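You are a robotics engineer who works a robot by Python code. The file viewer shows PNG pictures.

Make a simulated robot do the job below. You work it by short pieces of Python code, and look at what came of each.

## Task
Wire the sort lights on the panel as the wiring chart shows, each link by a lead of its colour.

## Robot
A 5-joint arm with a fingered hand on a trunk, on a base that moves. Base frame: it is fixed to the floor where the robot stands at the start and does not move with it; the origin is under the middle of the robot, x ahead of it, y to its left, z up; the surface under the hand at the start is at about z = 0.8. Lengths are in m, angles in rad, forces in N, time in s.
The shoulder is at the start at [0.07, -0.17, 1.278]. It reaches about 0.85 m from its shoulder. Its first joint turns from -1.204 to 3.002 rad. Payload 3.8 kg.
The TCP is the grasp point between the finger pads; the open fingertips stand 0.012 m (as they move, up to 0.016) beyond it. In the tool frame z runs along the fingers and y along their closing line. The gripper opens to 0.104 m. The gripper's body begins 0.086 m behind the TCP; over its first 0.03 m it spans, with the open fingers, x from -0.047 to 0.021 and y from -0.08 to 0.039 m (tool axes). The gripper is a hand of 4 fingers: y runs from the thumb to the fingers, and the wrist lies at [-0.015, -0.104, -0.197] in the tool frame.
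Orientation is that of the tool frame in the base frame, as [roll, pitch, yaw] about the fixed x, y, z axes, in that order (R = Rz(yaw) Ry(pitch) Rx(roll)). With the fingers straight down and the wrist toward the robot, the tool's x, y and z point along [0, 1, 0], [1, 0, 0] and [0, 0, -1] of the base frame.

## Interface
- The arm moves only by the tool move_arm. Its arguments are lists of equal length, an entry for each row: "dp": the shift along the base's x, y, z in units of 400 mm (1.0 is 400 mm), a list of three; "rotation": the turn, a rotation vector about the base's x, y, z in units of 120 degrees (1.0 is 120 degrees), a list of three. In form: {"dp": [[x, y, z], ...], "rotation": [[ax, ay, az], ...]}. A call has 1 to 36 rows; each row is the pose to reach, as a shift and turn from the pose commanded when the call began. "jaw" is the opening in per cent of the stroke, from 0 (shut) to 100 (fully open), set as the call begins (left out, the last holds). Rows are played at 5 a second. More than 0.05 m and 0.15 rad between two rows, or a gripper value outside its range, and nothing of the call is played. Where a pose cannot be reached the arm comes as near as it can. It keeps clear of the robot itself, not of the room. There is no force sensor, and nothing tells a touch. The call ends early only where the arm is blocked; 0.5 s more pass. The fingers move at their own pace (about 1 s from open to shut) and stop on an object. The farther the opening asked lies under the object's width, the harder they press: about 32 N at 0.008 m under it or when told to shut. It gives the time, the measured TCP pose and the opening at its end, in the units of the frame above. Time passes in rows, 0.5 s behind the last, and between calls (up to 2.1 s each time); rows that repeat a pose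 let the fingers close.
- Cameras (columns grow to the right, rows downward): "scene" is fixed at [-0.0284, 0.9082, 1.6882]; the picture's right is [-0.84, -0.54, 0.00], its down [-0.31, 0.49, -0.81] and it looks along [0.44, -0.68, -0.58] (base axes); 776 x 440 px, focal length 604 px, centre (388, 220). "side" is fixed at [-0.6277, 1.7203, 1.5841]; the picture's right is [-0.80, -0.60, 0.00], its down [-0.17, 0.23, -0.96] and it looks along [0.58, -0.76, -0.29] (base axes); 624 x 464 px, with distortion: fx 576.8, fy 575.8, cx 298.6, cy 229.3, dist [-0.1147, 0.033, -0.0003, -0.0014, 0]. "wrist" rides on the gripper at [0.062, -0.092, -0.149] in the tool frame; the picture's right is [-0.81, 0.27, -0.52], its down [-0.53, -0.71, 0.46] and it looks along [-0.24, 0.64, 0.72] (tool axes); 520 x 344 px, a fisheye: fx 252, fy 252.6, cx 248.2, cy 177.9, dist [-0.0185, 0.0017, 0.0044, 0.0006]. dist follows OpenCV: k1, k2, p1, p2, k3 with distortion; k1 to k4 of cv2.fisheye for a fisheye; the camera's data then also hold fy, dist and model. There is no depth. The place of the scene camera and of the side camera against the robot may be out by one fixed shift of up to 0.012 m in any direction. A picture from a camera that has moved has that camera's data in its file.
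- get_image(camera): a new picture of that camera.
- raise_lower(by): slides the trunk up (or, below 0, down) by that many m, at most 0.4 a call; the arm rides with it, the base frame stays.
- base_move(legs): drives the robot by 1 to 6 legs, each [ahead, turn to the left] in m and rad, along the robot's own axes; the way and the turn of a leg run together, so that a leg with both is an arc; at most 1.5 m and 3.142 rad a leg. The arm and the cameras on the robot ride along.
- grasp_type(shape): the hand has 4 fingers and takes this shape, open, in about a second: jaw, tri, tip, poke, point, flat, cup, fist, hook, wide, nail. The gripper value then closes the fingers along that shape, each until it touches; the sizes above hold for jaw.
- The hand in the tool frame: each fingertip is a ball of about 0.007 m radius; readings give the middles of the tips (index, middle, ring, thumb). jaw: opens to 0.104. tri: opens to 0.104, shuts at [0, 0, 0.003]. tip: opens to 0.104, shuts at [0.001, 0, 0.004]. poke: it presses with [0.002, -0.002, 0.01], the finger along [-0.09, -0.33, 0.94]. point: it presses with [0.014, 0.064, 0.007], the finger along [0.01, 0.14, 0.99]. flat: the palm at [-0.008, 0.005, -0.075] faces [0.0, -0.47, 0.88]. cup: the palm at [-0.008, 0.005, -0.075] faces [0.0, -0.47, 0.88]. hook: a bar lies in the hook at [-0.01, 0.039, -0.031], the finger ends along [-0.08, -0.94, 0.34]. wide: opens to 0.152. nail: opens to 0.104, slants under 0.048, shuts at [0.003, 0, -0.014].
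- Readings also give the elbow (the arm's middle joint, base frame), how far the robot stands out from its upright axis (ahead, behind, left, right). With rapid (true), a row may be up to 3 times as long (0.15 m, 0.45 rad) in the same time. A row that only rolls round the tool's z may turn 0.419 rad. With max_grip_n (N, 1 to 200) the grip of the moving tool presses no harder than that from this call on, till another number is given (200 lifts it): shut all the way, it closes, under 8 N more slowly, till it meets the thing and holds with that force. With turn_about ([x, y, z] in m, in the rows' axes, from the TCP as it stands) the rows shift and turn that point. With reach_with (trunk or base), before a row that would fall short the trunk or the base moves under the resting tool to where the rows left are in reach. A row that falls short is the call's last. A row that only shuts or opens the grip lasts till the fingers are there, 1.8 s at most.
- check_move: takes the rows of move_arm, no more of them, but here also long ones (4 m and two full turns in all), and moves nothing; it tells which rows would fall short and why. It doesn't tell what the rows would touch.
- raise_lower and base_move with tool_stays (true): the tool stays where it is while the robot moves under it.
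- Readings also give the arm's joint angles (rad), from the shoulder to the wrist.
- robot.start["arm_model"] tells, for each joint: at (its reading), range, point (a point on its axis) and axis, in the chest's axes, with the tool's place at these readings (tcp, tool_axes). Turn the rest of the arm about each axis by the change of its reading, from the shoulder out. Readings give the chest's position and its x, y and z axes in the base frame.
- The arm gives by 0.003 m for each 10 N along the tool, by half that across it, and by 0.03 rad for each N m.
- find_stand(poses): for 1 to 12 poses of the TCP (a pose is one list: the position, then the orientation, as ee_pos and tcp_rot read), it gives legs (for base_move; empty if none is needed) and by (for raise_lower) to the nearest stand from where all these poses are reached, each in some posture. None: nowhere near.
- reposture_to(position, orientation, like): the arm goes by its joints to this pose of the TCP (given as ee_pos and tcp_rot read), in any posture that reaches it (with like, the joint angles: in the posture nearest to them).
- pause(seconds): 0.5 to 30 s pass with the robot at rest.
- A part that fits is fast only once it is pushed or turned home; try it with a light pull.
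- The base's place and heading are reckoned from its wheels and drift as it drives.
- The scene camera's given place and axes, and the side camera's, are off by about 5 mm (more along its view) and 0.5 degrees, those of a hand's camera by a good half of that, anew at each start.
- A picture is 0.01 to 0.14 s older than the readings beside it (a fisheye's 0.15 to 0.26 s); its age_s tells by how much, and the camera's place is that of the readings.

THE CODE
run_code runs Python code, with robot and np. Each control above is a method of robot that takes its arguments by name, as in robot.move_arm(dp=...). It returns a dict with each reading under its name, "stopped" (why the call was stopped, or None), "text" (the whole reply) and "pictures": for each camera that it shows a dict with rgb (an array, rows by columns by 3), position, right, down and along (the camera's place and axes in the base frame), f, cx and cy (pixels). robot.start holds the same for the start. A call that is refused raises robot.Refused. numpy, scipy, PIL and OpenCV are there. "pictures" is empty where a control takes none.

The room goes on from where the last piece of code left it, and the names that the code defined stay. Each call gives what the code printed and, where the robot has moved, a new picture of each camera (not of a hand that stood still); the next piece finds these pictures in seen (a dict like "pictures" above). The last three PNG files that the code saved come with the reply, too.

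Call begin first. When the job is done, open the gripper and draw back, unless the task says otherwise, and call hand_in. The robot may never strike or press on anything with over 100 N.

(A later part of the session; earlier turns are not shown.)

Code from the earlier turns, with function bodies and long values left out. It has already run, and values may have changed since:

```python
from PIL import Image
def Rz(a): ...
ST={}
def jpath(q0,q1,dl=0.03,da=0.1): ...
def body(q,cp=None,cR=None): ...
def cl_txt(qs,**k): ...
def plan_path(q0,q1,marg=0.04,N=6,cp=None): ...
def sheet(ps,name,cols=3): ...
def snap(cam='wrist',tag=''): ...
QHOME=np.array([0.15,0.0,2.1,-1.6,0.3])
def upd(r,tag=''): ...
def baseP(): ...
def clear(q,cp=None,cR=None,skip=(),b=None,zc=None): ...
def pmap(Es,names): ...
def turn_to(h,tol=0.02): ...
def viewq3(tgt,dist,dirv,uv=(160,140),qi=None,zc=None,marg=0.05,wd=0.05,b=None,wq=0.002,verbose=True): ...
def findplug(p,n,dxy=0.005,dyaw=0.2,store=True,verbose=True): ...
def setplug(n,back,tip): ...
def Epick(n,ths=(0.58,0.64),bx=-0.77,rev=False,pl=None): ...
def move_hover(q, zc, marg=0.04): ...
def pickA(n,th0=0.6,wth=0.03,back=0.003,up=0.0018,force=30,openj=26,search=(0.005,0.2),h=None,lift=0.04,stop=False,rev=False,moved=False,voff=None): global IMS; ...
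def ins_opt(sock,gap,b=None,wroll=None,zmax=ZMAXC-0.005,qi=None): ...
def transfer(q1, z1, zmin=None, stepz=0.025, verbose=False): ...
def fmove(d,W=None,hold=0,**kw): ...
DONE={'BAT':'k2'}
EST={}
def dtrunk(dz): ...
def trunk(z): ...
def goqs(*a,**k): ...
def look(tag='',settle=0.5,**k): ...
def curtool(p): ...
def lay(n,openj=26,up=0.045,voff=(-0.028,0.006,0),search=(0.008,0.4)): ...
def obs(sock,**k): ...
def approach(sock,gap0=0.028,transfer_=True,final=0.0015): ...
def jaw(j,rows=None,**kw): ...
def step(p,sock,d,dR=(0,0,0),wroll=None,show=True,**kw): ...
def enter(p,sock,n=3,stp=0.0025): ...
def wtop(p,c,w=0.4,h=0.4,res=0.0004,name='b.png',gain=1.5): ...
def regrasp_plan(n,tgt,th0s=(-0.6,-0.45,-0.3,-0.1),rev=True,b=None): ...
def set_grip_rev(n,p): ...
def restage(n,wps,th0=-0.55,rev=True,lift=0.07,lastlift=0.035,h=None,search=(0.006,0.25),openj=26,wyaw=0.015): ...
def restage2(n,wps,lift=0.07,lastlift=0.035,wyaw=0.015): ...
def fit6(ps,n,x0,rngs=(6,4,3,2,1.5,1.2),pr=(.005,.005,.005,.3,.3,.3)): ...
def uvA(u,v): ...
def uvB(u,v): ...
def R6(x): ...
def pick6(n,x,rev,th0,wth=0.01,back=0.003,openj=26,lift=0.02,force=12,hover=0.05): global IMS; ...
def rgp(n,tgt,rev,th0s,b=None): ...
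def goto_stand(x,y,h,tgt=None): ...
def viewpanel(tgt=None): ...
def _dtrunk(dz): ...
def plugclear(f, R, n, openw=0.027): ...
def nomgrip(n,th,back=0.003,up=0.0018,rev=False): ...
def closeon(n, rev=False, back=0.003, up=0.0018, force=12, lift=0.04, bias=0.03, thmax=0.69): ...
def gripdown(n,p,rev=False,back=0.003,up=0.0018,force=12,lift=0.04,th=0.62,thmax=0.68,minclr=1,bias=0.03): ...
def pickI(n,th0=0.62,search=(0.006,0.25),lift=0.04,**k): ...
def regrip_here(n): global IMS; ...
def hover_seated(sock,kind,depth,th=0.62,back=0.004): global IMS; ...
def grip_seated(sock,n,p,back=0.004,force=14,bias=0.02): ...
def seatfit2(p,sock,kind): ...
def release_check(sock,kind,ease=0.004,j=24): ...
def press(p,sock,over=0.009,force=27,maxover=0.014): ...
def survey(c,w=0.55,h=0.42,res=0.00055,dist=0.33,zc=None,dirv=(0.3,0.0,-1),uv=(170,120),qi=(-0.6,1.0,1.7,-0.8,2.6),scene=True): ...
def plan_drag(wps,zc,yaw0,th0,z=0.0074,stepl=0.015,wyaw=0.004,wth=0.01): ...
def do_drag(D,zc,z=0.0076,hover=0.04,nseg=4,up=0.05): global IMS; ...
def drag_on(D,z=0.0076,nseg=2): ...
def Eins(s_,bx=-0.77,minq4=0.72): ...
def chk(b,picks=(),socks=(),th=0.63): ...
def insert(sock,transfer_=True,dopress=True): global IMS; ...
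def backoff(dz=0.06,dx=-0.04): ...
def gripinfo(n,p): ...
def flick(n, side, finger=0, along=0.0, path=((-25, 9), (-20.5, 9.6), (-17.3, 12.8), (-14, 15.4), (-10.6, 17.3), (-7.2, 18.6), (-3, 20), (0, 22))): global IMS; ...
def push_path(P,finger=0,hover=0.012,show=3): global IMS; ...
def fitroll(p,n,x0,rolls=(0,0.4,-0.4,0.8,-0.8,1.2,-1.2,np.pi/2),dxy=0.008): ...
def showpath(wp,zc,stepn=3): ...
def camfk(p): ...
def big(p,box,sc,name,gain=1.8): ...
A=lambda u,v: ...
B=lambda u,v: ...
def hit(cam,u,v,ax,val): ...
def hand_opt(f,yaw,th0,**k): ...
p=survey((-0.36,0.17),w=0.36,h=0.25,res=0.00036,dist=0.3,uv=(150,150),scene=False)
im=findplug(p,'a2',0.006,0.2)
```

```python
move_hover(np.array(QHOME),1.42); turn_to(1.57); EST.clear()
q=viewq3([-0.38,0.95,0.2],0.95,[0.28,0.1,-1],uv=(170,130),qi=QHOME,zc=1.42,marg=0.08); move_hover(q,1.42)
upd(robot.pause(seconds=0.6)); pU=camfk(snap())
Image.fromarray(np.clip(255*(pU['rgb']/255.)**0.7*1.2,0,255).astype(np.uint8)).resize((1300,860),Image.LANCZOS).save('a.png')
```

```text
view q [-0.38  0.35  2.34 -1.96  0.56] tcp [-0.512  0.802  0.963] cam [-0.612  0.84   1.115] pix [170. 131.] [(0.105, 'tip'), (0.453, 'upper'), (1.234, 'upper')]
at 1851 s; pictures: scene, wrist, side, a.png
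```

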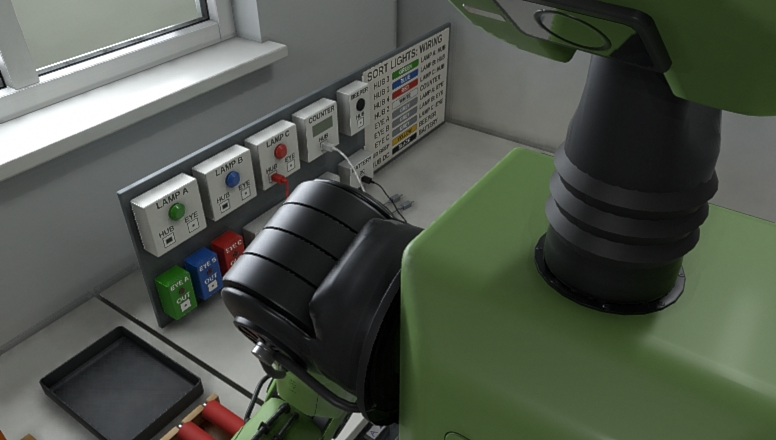

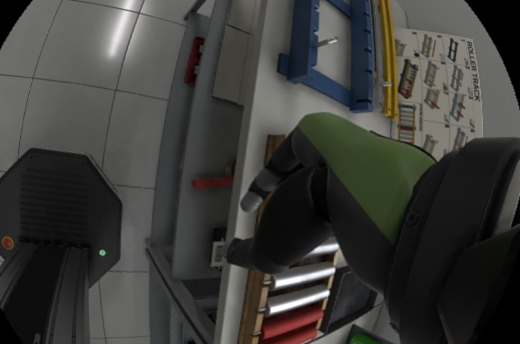

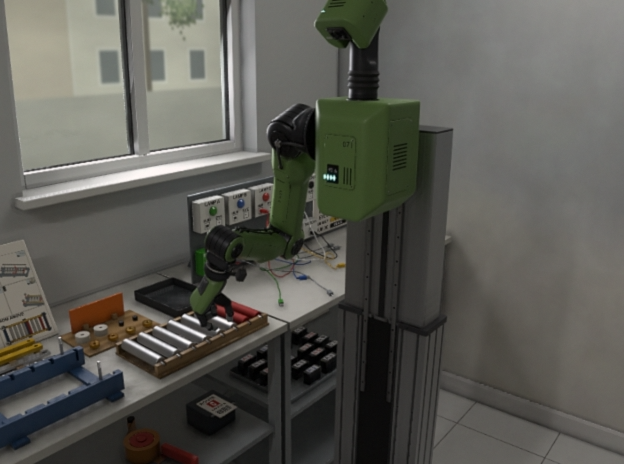

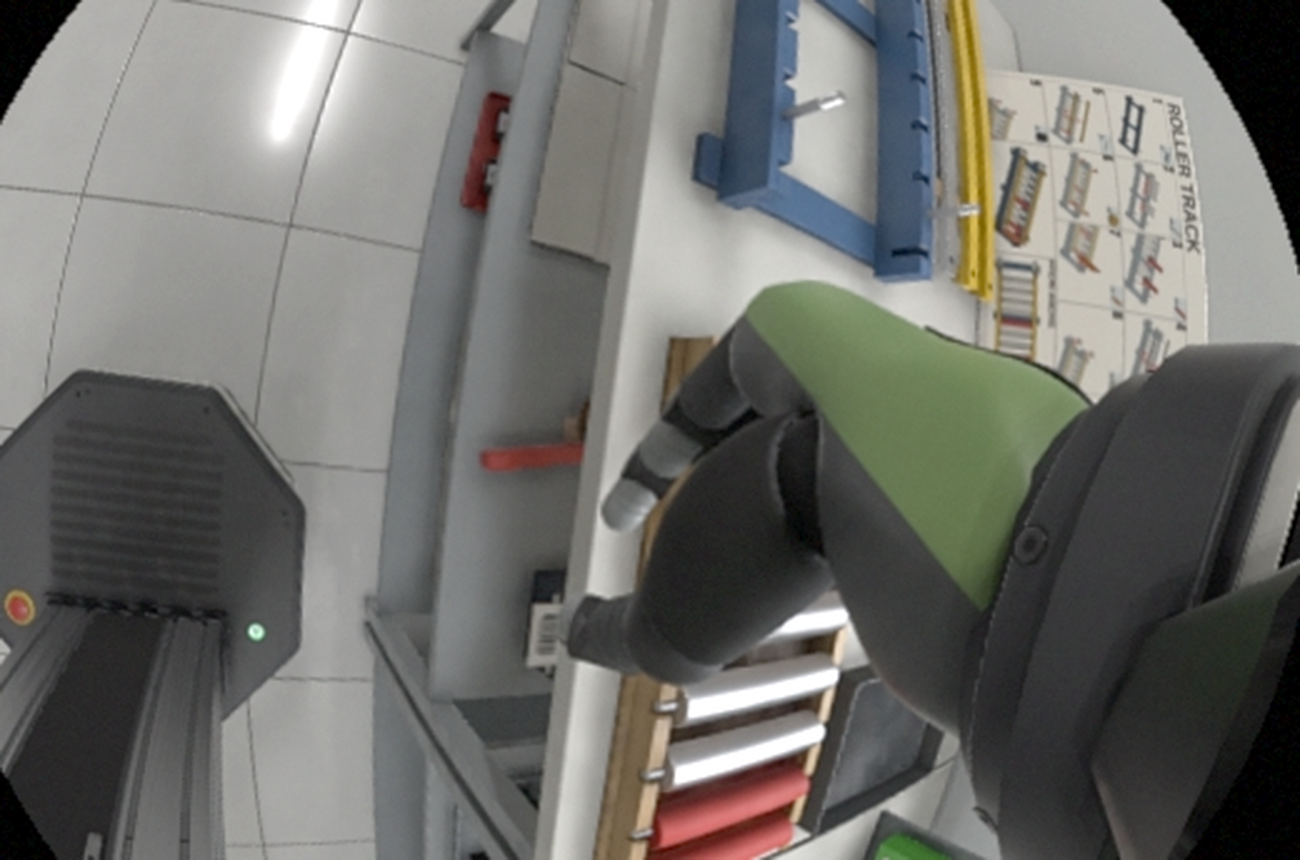

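```python
U=lambda u,v:(u/2.5-0.3,v/2.5-0.3)
cam=pU['P']; b=baseP(); Rb=Rz(b[2]); print(b)
for nm,uv in [('c1',(82,372)),('c2',(218,385)),('c3',(303,508)),('c4',(300,648))]:
    print(nm,[(z,(Rb.T@(hit(cam,*U(*uv),2,z)-[b[0],b[1],0]))[:2].round(3)) for z in (0.24,0.262,0.28)])
for nm,uv,z in [('low',(380,560),0.14),('low',(420,250),0.14),('mid',(440,560),0.46),('mid',(485,250),0.46),('top',(560,600),0.80),('leg foot',(368,605),0.0)]:
    print(nm,hit(cam,*U(*uv),2,z).round(3))
p=goto_stand(-0.79,0.14,1.1)
```

```text
[-0.7844  0.579   1.5614]
c1 [(0.24, array([0.248, 0.095])), (0.262, array([0.248, 0.089])), (0.28, array([0.248, 0.083]))]
c2 [(0.24, array([ 0.254, -0.106])), (0.262, array([ 0.254, -0.108])), (0.28, array([ 0.254, -0.109]))]
c3 [(0.24, array([ 0.104, -0.245])), (0.262, array([ 0.108, -0.243])), (0.28, array([ 0.111, -0.241]))]
c4 [(0.24, array([-0.102, -0.249])), (0.262, array([-0.093, -0.247])), (0.28, array([-0.085, -0.245]))]
low [-0.399  0.587  0.14 ]
low [-0.399  1.083  0.14 ]
mid [-0.4    0.672  0.46 ]
mid [-0.396  1.019  0.46 ]
top [-0.434  0.735  0.8  ]
leg foot [-0.387  0.464  0.   ]
base [-0.7868  0.1441  1.0945] t 1858.9
view q [-1.02  1.4   1.78 -1.03 -0.68] tcp [-0.093  0.051  1.01 ] cam [-0.246  0.015  1.108] pix [176. 119.] [(0.162, 'palm2'), (0.081, 'tip'), (0.625, 'upper')]
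loc n=21 med=0.08 max=0.27 dcam [ 0.7 -4.7 -0.1] seg [-0.7768 -0.0379  0.0124]
base [-0.7858  0.1404  1.0926]
at 1867 s; pictures: scene, wrist, side
```

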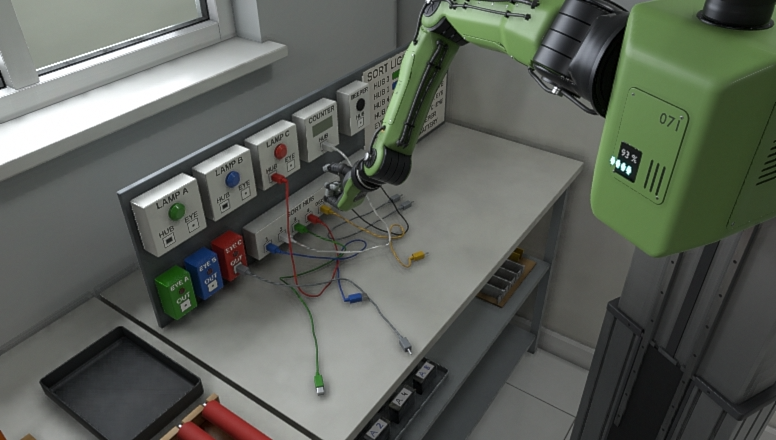

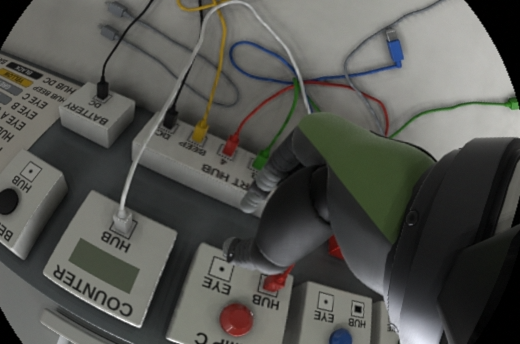

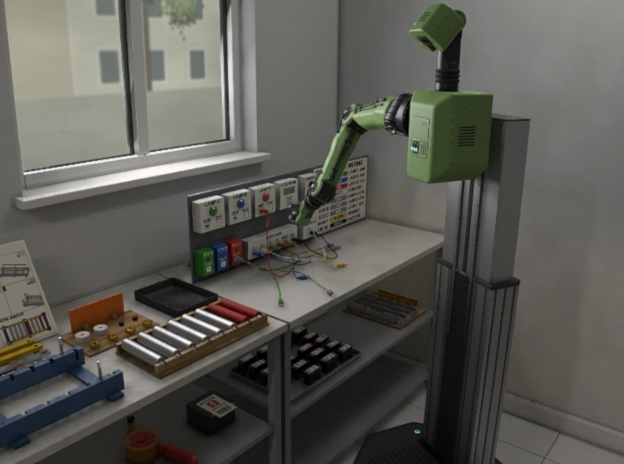

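```python
_clear0=clear; CORD=[False]
def cordd(P):
    # distance to the wedge in front of the panel in which plugged cords hang
    x,z=P[:,0],P[:,2]; a=np.array([-0.085,1.03]); b_=np.array([-0.25,0.85]); t=(b_-a)/np.linalg.norm(b_-a); n=np.array([t[1],-t[0]])
    d=np.maximum((x-a[0])*n[0]+(z-a[1])*n[1],np.maximum(z-1.03,-0.25-x))
    return np.maximum(d,np.maximum(P[:,1]-0.42,-0.27-P[:,1]))
def clear(q,cp=None,cR=None,skip=(),b=None,zc=None):
    D,nm=_clear0(q,cp,cR,skip,b,zc)
    if CORD[0]:
        b=baseP() if b is None else b; zc=(ST['cp'][2] if cp is None else cp[2]) if zc is None else zc
        P,rad,nm0=body(q,np.array([b[0],b[1],zc]),Rz(b[2])); m=np.array([n_ not in skip for n_ in nm0])
        D[1]=np.minimum(D[1],(cordd(P)-rad+0.02)[m])
    return D,nm
import contextlib
@contextlib.contextmanager
def cords():
    CORD[0]=True
    try: yield
    finally: CORD[0]=False
print(cordd(np.array([[-0.1,0,1.1],[-0.3,0,0.9],[-0.2,0,1.0],[-0.1,0,0.9]])))
_viewq3=viewq3
def viewq3(*a,**k):
    with cords(): return _viewq3(*a,**k)
def move_hover(q,zc,marg=0.04):
    z0=ST['cp'][2]
    if zc>z0: trunk(zc)
    with cords():
        wp=plan_path(ST['q'],np.array(q),marg=marg); qs=[x for a_,b_ in zip([ST['q']]+wp[:-1],wp) for x in jpath(a_,b_)]
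        print('  path',cl_txt(qs)[:2],'ends',cl_txt([ST['q']])[1],cl_txt([wp[-1]])[1])
    goqs(wp); trunk(zc)
dtrunk(0.06)
chk(baseP(),['a2'],['LC_E']); chk((baseP()[0],baseP()[1],0.9),[],['LC_E'])
p=pickA('a2',th0=0.63,stop=True,search=(0.008,0.25))
```

```text
[ 0.07    0.0706  0.0645 -0.0768]
stand [-0.79  0.14  1.09]
   a2 q [-1.05  1.18  1.74  0.37  1.53] zc 1.295 err [-0. -0.  0.] dyaw -0.00 th 0.63 roll -0.00 [(10, 'table')] [(0.032, 'palm2'), (0.257, 'fore'), (0.574, 'upper')]
   LC_E q [-0.14  0.88  1.25 -1.53  2.81] zc 1.485 err [ 0.8  1.8 -2.1] dyaw -0.01 th 0.67 roll -0.09
   LC_E q [ 0.05  0.87  1.   -1.45  2.63] zc 1.485 err [ 1.5  1.7 -1.8] dyaw -0.02 th 0.59 roll -0.09
stand [-0.79  0.14  0.9 ]
   LC_E q [ 0.08  0.87  1.51 -1.74  2.55] zc 1.398 err [-0. -0.  0.] dyaw 0.00 th 0.63 roll 0.00
   LC_E q [ 0.25  0.86  1.32 -1.7   2.37] zc 1.386 err [-0. -0.  0.] dyaw 0.00 th 0.55 roll 0.00
pick a2 q [-1.04  1.16  1.74  0.35  1.54] zc 1.299 err [-0. -0.  0.] dyaw -0.00 th 0.63 roll -0.00
  path [(0.136, 'tip'), (0.029, 'tip')] ends (0.03, 'tip') (0.158, 'palm2')
loc n=8 med=0.06 max=0.14 dcam [-0.2  1.6  0.2] seg [-0.7768 -0.0374  0.0126]
a2 [-0.3867  0.1881  2.6158] moved [ 0.2 -0.  -1.4] score 7.9 q 0.52
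at 1878 s; pictures: scene, wrist, side, a.png
```

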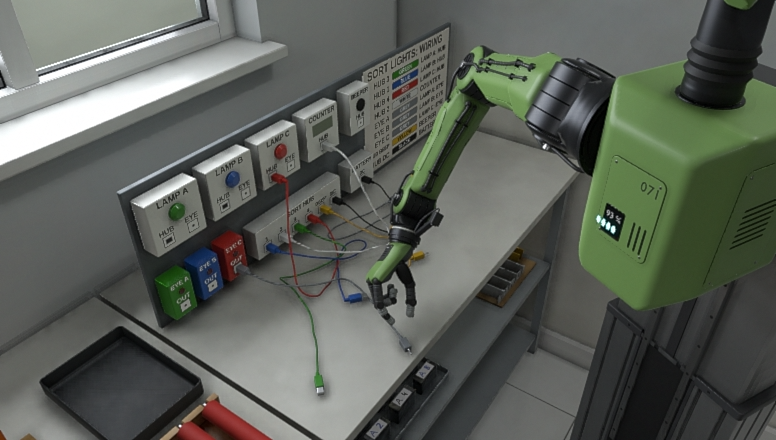

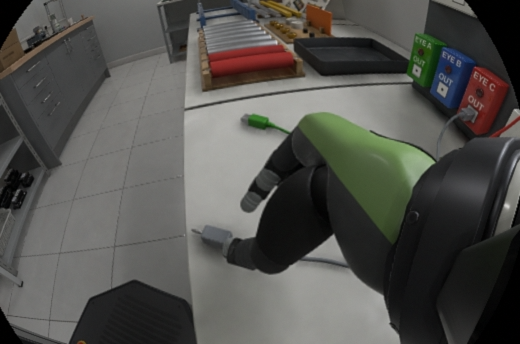

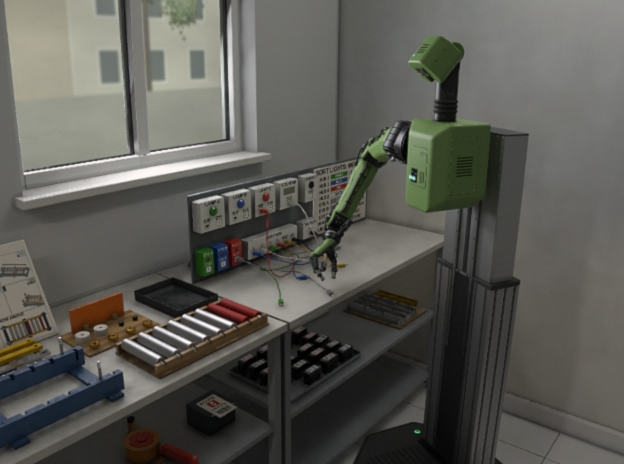

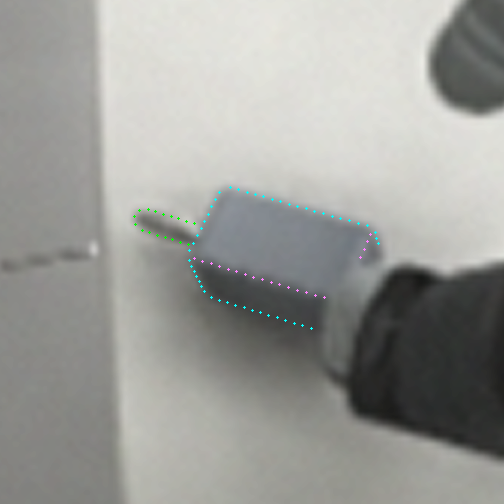

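```python
p=gripdown('a2',p,th=0.63); gripinfo('a2',p)
```

```text
replan q [-1.04  1.16  1.74  0.36  1.54] zc 1.299 err [-0. -0.  0.] dyaw -0.00 th 0.63 roll -0.00
clear [(10, 'table')]
  align d [-0.8 -1.4  0. ] dR [-3.  2.  2.] dz 0.0 left [ 0. -2.  0.]
err(along,left,up) [ 0.8 -0.2 19.8] dyaw -0.002 th 0.63 roll -0.003
a2 [-0.3867  0.1879  2.612 ] moved [-0.1 -0.1 -0.2] score 0.0 q 0.36
err(along,left,up) [-0.   0.1  0.5] dyaw 0.003 th 0.63 roll -0.001
grip 0.0115 [0.0026, 0.0105, 0.0044] [0.0003, -0.0129, 0.0028]
a2 [-0.3873  0.1858  2.7115] moved [-0.5 -2.1  5.7] score 5.6 q 0.50
grip 0.0129
grip: pinch in plug frame [-2.7 -1.7  2.1] yaw in hand 0.054 q 0.50
  inhand d(mm) [ 0.  -0.1  0. ] rot(deg r,p,y) [-0.   0.6 -0.4] q 0.49
skew -0.047 pinch [-2.7 -1.6  2.1] th 0.64
at 1887 s; pictures: scene, wrist, side, a.png, g.png
```

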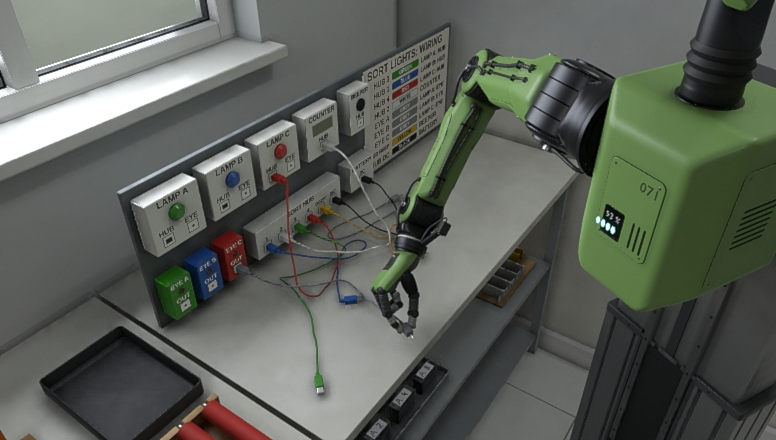

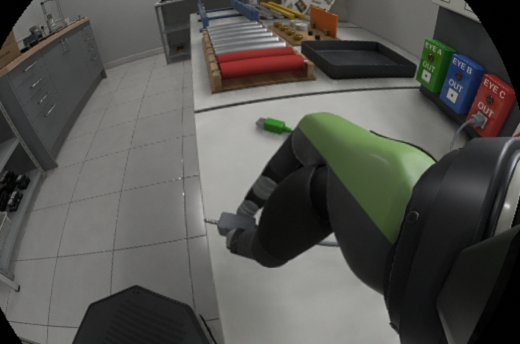

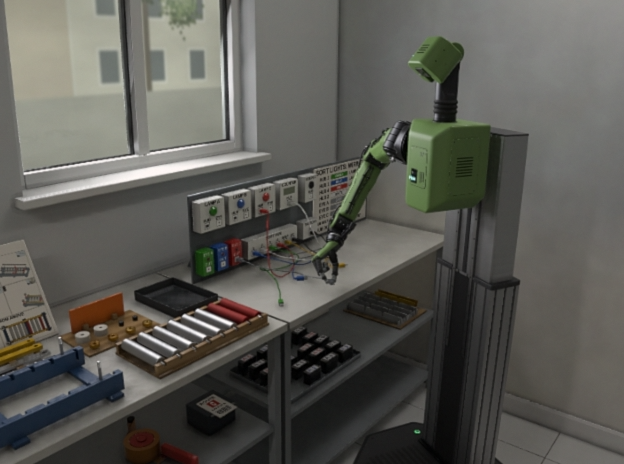

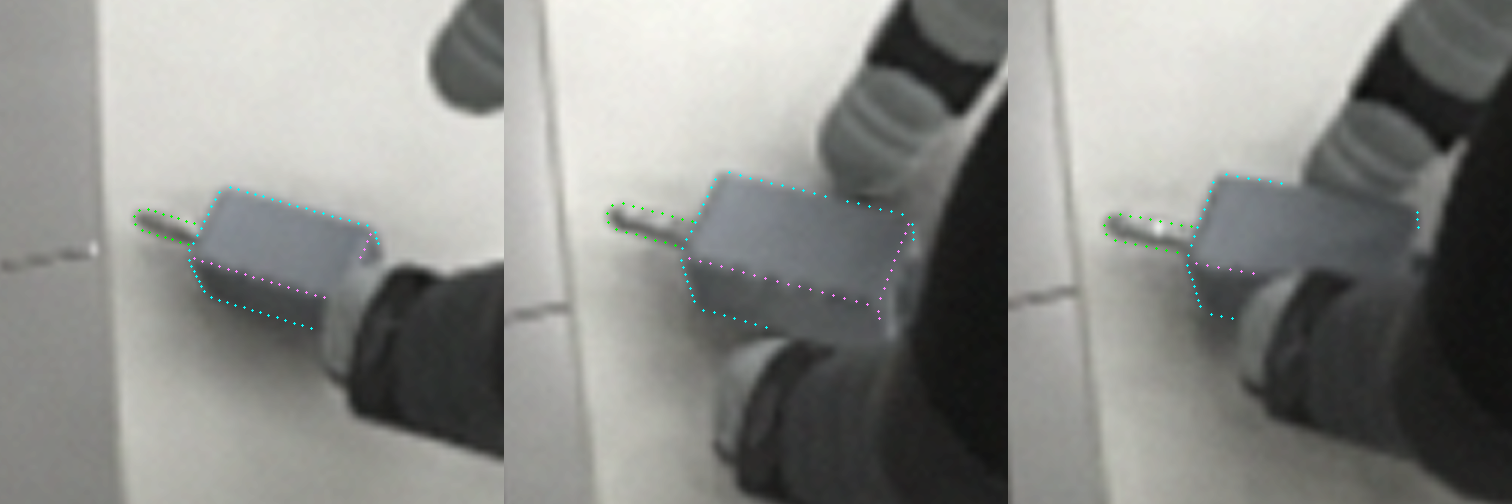

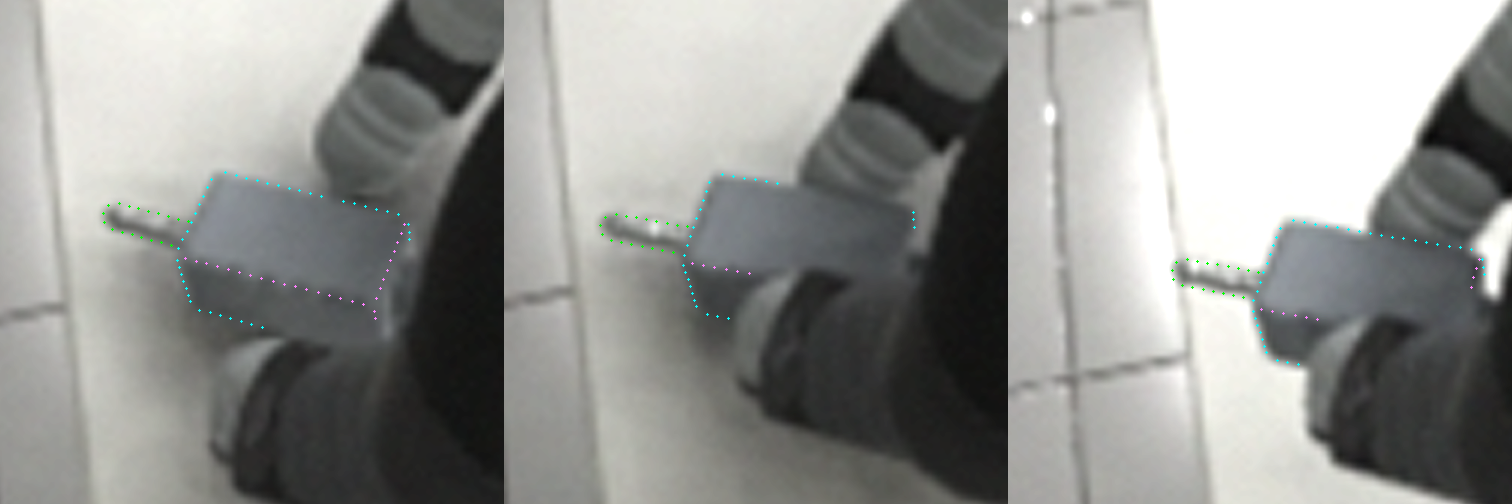

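```python
jaw(0,rows=2,max_grip_n=18); dtrunk(0.04); fmove([0.04,0,0]); dtrunk(0.09)
turn_to(0.88); EST.clear(); p=look(); print(baseP())
q1,z1=ins_opt('LC_E',0.09); transfer(q1,z1+0.01,verbose=True); IMS=[]; p=obs('LC_E'); sheet(IMS[-1:],'a.png',1)
```

```text
loc n=18 med=0.07 max=0.22 dcam [-0.4  1.   0.4] seg [-0.7775 -0.0349  0.0093]
[-0.7859  0.1439  0.875 ]
ins LC_E q [-0.08  0.85  1.8  -1.94  2.69] zc 1.396 err [-0. -0.  0.] [0. 0. 0.] [(0.219, 'ring'), (0.128, 'thumb'), (0.613, 'upper')]
    [-0.3    0.095  0.979]
    [-0.254  0.09   1.001]
    [-0.209  0.077  1.01 ]
    [-0.164  0.067  1.02 ]
    [-0.12   0.058  1.036]
  inhand d(mm) [ 0.9  0.3 -0. ] rot(deg r,p,y) [ 0.2 -5.1 -0.3] q 0.33
tip(x,y,z) [-88.04  -2.42  13.49]  roll,pitch,yaw [ 0.4 -5.7 -0.1] n 17
at 1910 s; pictures: scene, wrist, side, a.png
```

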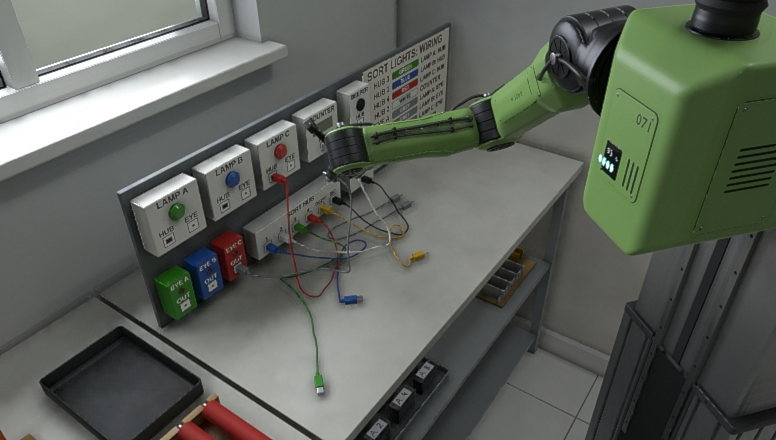

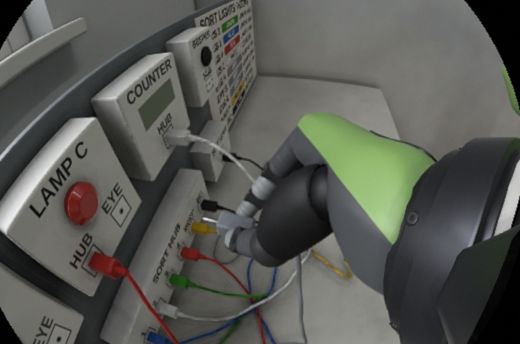

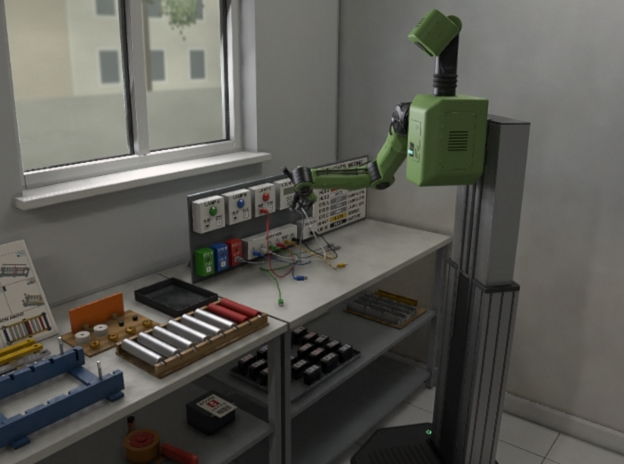

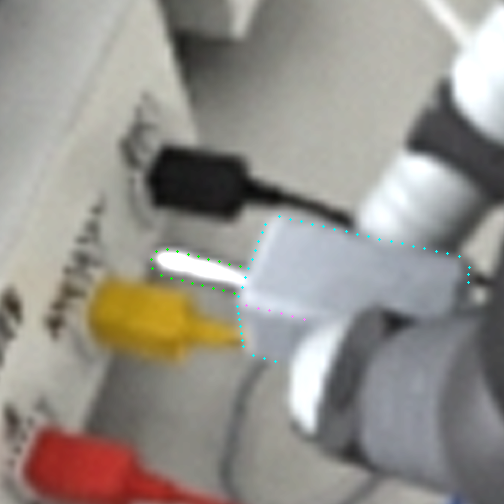

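```python
p=insert('LC_E',dopress=False)
```

```text
ins LC_E q [ 0.14  0.83  1.5  -1.84  2.47] zc 1.397 err [-0. -0.  0.] [0. 0. 0.] [(0.224, 'ring'), (0.063, 'thumb'), (0.655, 'upper')]
  inhand d(mm) [1.7 0.1 0. ] rot(deg r,p,y) [ 0.1 -4.5  0.2] q 0.34
tip(x,y,z) [-26.8   -1.8    0.11]  roll,pitch,yaw [-0.   0.5  0.4] n 8
  move [14.8  1.8 -0.1] dz -25.4 left deg [0.1 0.  0. ]
  inhand d(mm) [ 0.   0.7 -0.1] rot(deg r,p,y) [ 0.3 -3.2  0.3] q 0.50
tip(x,y,z) [-13.39   0.7    0.13]  roll,pitch,yaw [0.1 1.4 0.3] n 8
  move [ 9.4 -0.7 -0.1] dz 0.0 left deg [1.2 0.  0. ]
  inhand d(mm) [ 0.1  0.7 -0.1] rot(deg r,p,y) [ 0.1 -2.  -0. ] q 0.50
tip(x,y,z) [-4.27  0.13 -0.59]  roll,pitch,yaw [ 1.   1.4 -0.3] n 6
  move [ 2.8 -0.1  0.6] dz 0.0 left deg [1.4 0.  0. ]
  inhand d(mm) [ 0.9  0.5 -0. ] rot(deg r,p,y) [ 0.2 -1.4  0.1] q 0.52
tip(x,y,z) [-0.76  0.36 -0.38]  roll,pitch,yaw [1.6 0.5 0.4] n 6
hand th 0.60 q [ 0.2   0.86  1.46 -1.8   2.47]
cmd 1.7 n 7 lag [-0.1  0.   0.2] | inhand [-0.4  0.   0. ] [ 0.2 -0.6 -1. ] q 0.46 | tip(x,y,z) [ 1.34 -0.15  0.18]  roll,pitch,yaw [ 1.9 -0.1 -0.5]
cmd 4.2 n 7 lag [-0.4 -0.2 -0.2] | inhand [-0.8  0.1  0. ] [ 0.2 -0.6 -0.2] q 0.46 | tip(x,y,z) [3.04 0.14 0.07]  roll,pitch,yaw [ 2.  -0.   0.3]
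cmd 6.7 n 3 lag [-1.  -0.3 -0.2] | inhand [-0.9  0.1  0. ] [ 0.1 -0.  -0.1] q 0.44 | tip(x,y,z) [ 4.37 -0.06 -0.42]  roll,pitch,yaw [2.1 0.6 0.2]
entered True
at 1931 s; pictures: scene, wrist, side, a.png
```

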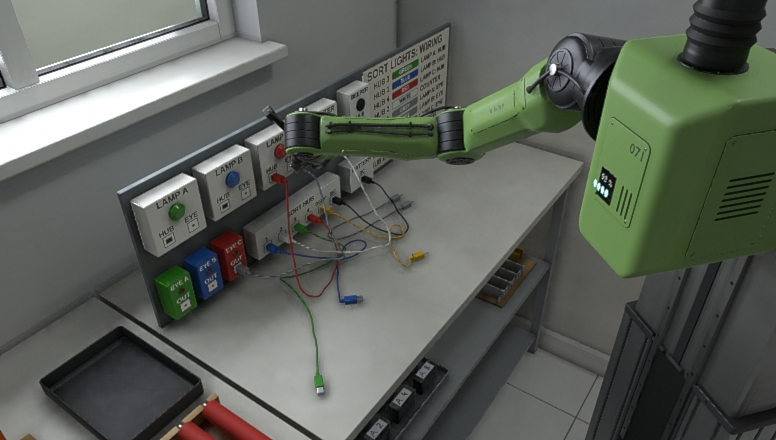

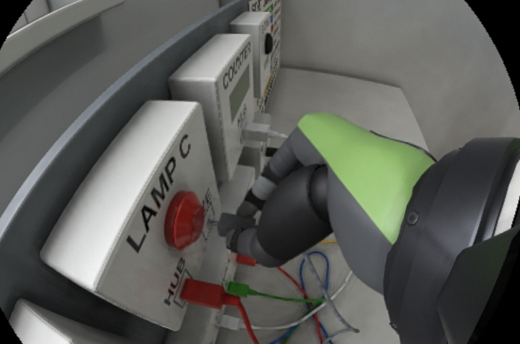

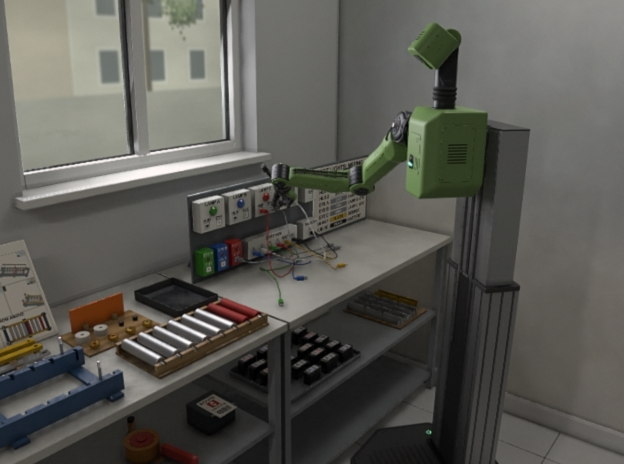

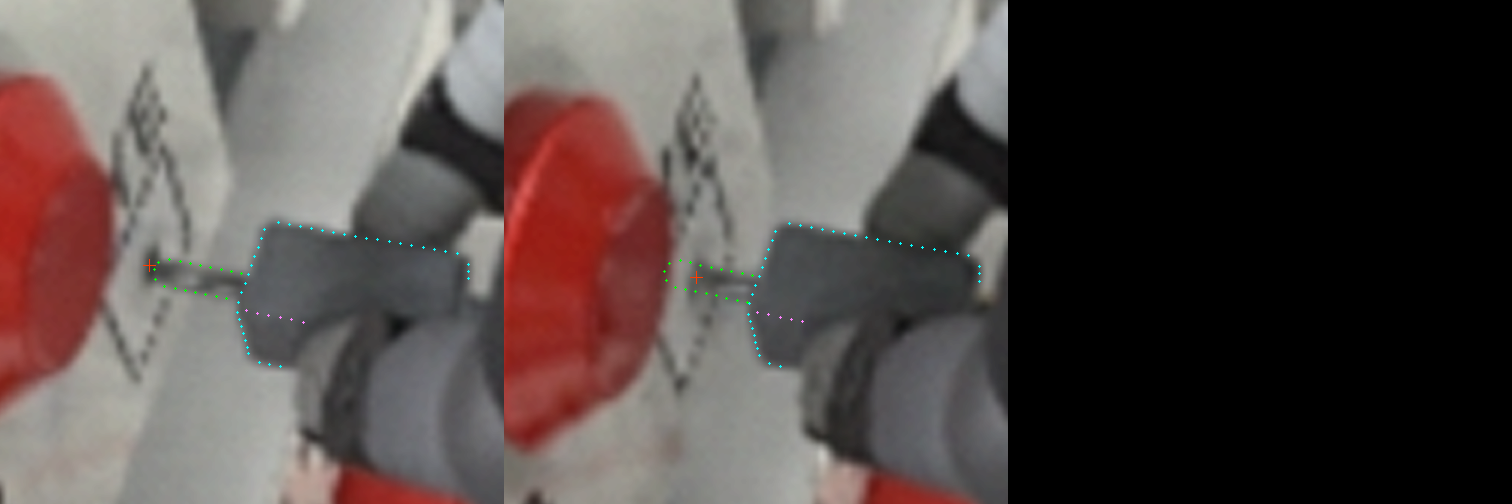

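```python
IMS=[]; p=press(p,'LC_E',over=0.007,force=32); sheet(IMS[-6:],'a.png',3)
```

```text
cmd 9.5 n 6 lag [ 0.3 -0.4  0.6] | inhand [-1.8 -0.5  0. ] [0.1 0.3 1.9] q 0.42 | tip(x,y,z) [ 6.5  -0.07  0.02]  roll,pitch,yaw [2.3 0.9 2.2]
cmd 12.2 n 2 lag [-1.6 -0.  -0.3] | inhand [-2.1 -0.6  0. ] [ 0.1 -0.   1.6] q 0.41 | tip(x,y,z) [ 7.27 -0.36 -0.11]  roll,pitch,yaw [2.5 0.7 1.8]
cmd 14.9 n 2 lag [-1.5  0.3  0. ] | inhand [-2.2 -0.6  0. ] [0.1 0.5 1.4] q 0.38 | tip(x,y,z) [ 8.37 -0.19 -0.33]  roll,pitch,yaw [2.6 1.3 1.6]
cmd 17.7 n 2 lag [-1.6 -0.2  0.3] | inhand [-2.8 -0.6  0. ] [0.1 0.9 1.4] q 0.35 | tip(x,y,z) [ 8.86 -0.34 -0.22]  roll,pitch,yaw [2.7 1.8 1.6]
cmd 20.4 n 5 lag [-0.4  0.4  0.9] | inhand [ 0.3 -0.  -0. ] [-0.1  0.3  0.5] q 0.22 | tip(x,y,z) [14.29  0.14  0.87]  roll,pitch,yaw [2.8 1.  0.5]
loc n=8 med=0.11 max=0.22 dcam [-0.6 -0.6  0.5] seg [-0.7771 -0.0382  0.0117]
seat LC_E depth 9.3 of 14.0 (gap 4.7) yz [0. 0.] rpy [7.4 0.4 0.5] q 0.41
th 0.61 q [ 0.14  0.87  1.57 -1.88  2.51]
at 1942 s; pictures: scene, wrist, side, a.png
```

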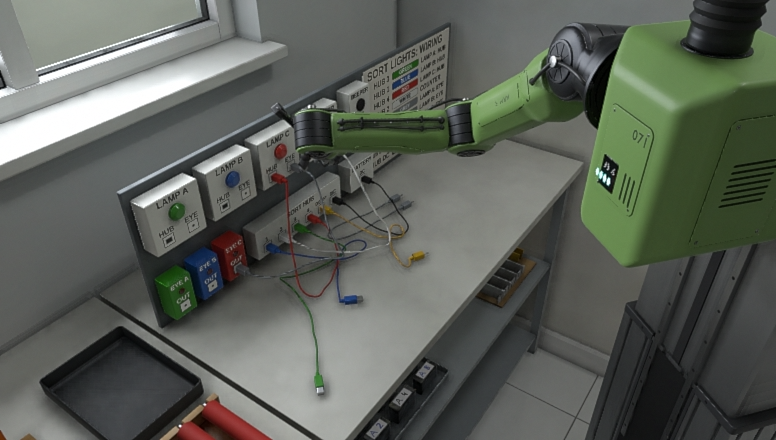

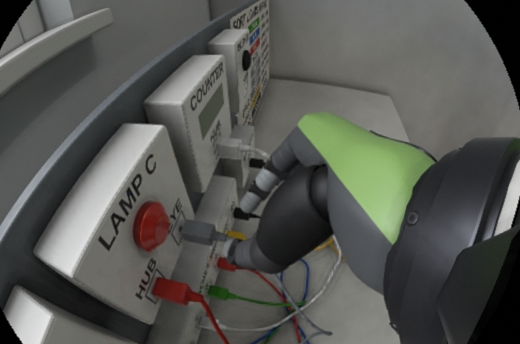

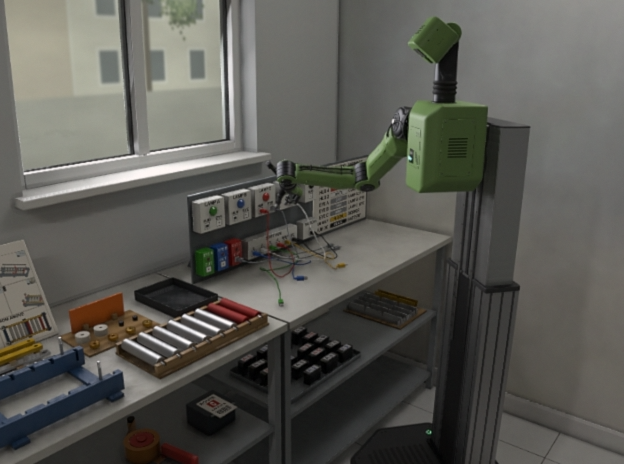

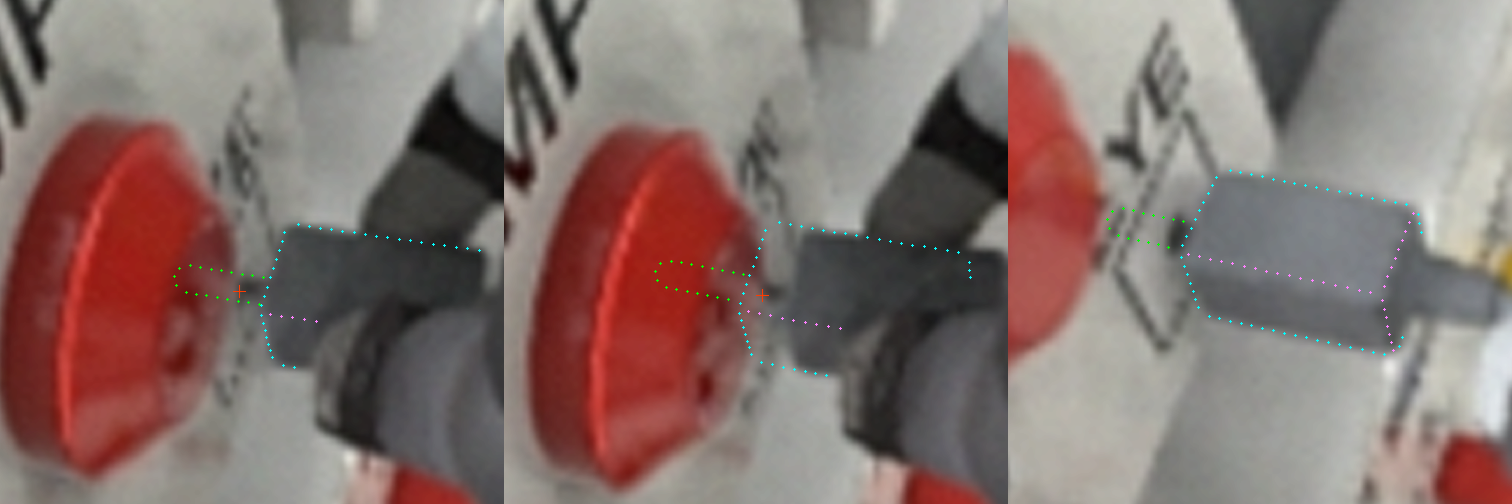

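```python
DONE.pop('LC_E',None)
IMS=[]; p=grip_seated('LC_E','a2',p,back=0.004,force=14,bias=0.0)
r=jaw(0,rows=3,max_grip_n=36); print(r['grip_width'],r['fingertips'][0],r['fingertips'][3])
for i in range(4): p=step(p,'LC_E',[0.003,0,0])
sheet(IMS[-6:],'a.png',3)
```

```text
align d [31.3  2.7 -0.8] dR [ 3. -0. 63.] dz 0.0 left [ 7. 15.  3.]
err(along,left,up) [-1.  -0.7 19.8] dyaw 0.006 th 0.59 roll 0.006
err(along,left,up) [-0.7  1.1  0.5] dyaw 0.007 th 0.59 roll 0.011
grip 0.0091 [0.001, 0.0116, 0.0034] [0.0006, -0.0136, 0.003]
  inhand d(mm) [ 0.3  0.4 -0.1] rot(deg r,p,y) [ 0.   2.3 -0. ] q 0.31
tip(x,y,z) [ 9.53  0.66 -1.31]  roll,pitch,yaw [7.4 2.7 0.6]
0.0073 [0.001, 0.0116, 0.0034] [0.0014, -0.0115, 0.0014]
cmd 12.5 n 2 lag [-1.9 -0.2 -0.4] | inhand [-0.8 -0.3  0. ] [-0.1  0.1 -0.7] q 0.35 | tip(x,y,z) [ 9.79 -0.23 -1.77]  roll,pitch,yaw [ 7.5  2.9 -0.2]
cmd 15.5 n 2 lag [-1.9 -0.6 -0. ] | inhand [-2.  -0.3  0. ] [-0.2 -0.5 -0.9] q 0.37 | tip(x,y,z) [ 9.74 -1.   -1.49]  roll,pitch,yaw [ 7.6  2.4 -0.6]
cmd 18.5 n 4 lag [0.1 0.3 0.9] | inhand [-2.4 -0.1 -0. ] [-0.2 -0.8 -0.3] q 0.34 | tip(x,y,z) [12.37 -0.25 -0.35]  roll,pitch,yaw [ 7.7  2.  -0.1]
cmd 21.5 n 2 lag [-1.6  0.4 -0.7] | inhand [-2.  -0.4  0. ] [-0.1 -0.3 -1.4] q 0.32 | tip(x,y,z) [14.07 -0.69 -1.47]  roll,pitch,yaw [ 8.1  2.7 -1.2]
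at 1955 s; pictures: scene, wrist, side, a.png
```

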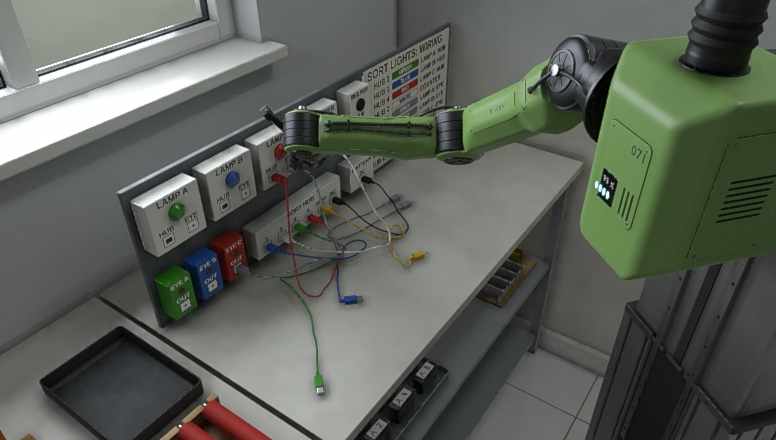

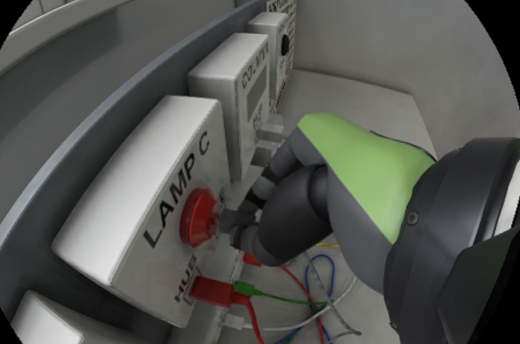

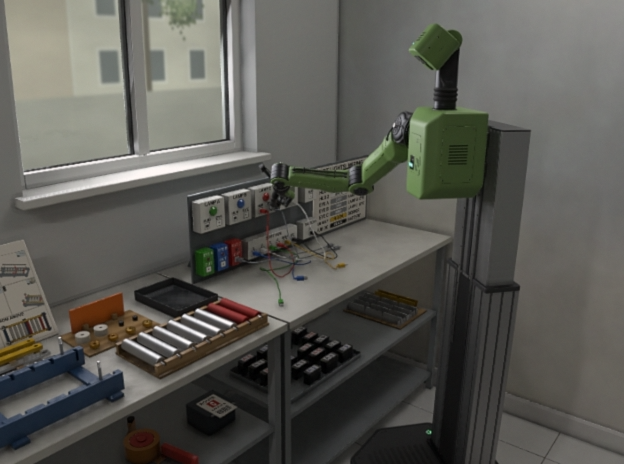

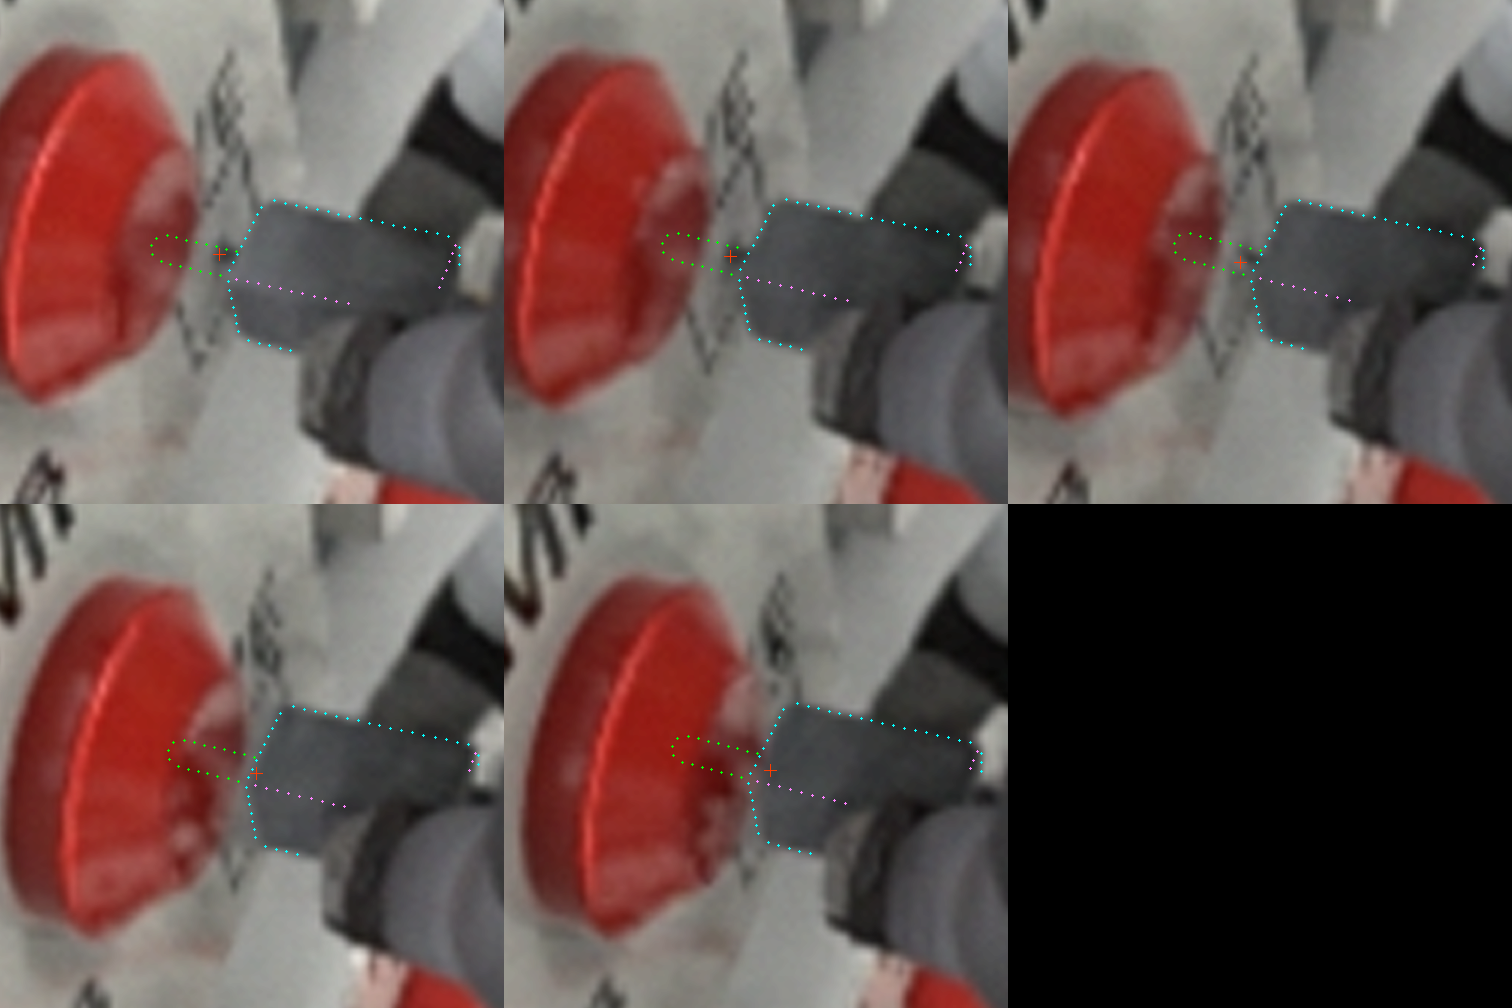

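```python
IMS=[]; p=step(p,'LC_E',[0.0015,0,0]); p=release_check('LC_E','j',0.005); DONE['LC_E']='a2'; sheet(IMS,'a.png',2)
```

```text
cmd 23.0 n 4 lag [-1.3  0.1  0.3] | inhand [-2.8 -0.4  0. ] [-0.1 -0.1 -1.5] q 0.32 | tip(x,y,z) [13.53 -0.58 -1.26]  roll,pitch,yaw [ 8.1  2.9 -1.2]
loc n=7 med=0.07 max=0.20 dcam [-0.9  1.2  0.3] seg [-0.7773 -0.0391  0.0124]
seat LC_E depth 13.6 of 14.0 (gap 0.4) yz [0.1 0. ] rpy [ 6.8  0.3 -0.3] q 0.45
th 0.60 q [ 0.12  0.87  1.58 -1.85  2.47]
at 1961 s; pictures: scene, wrist, side, a.png
```

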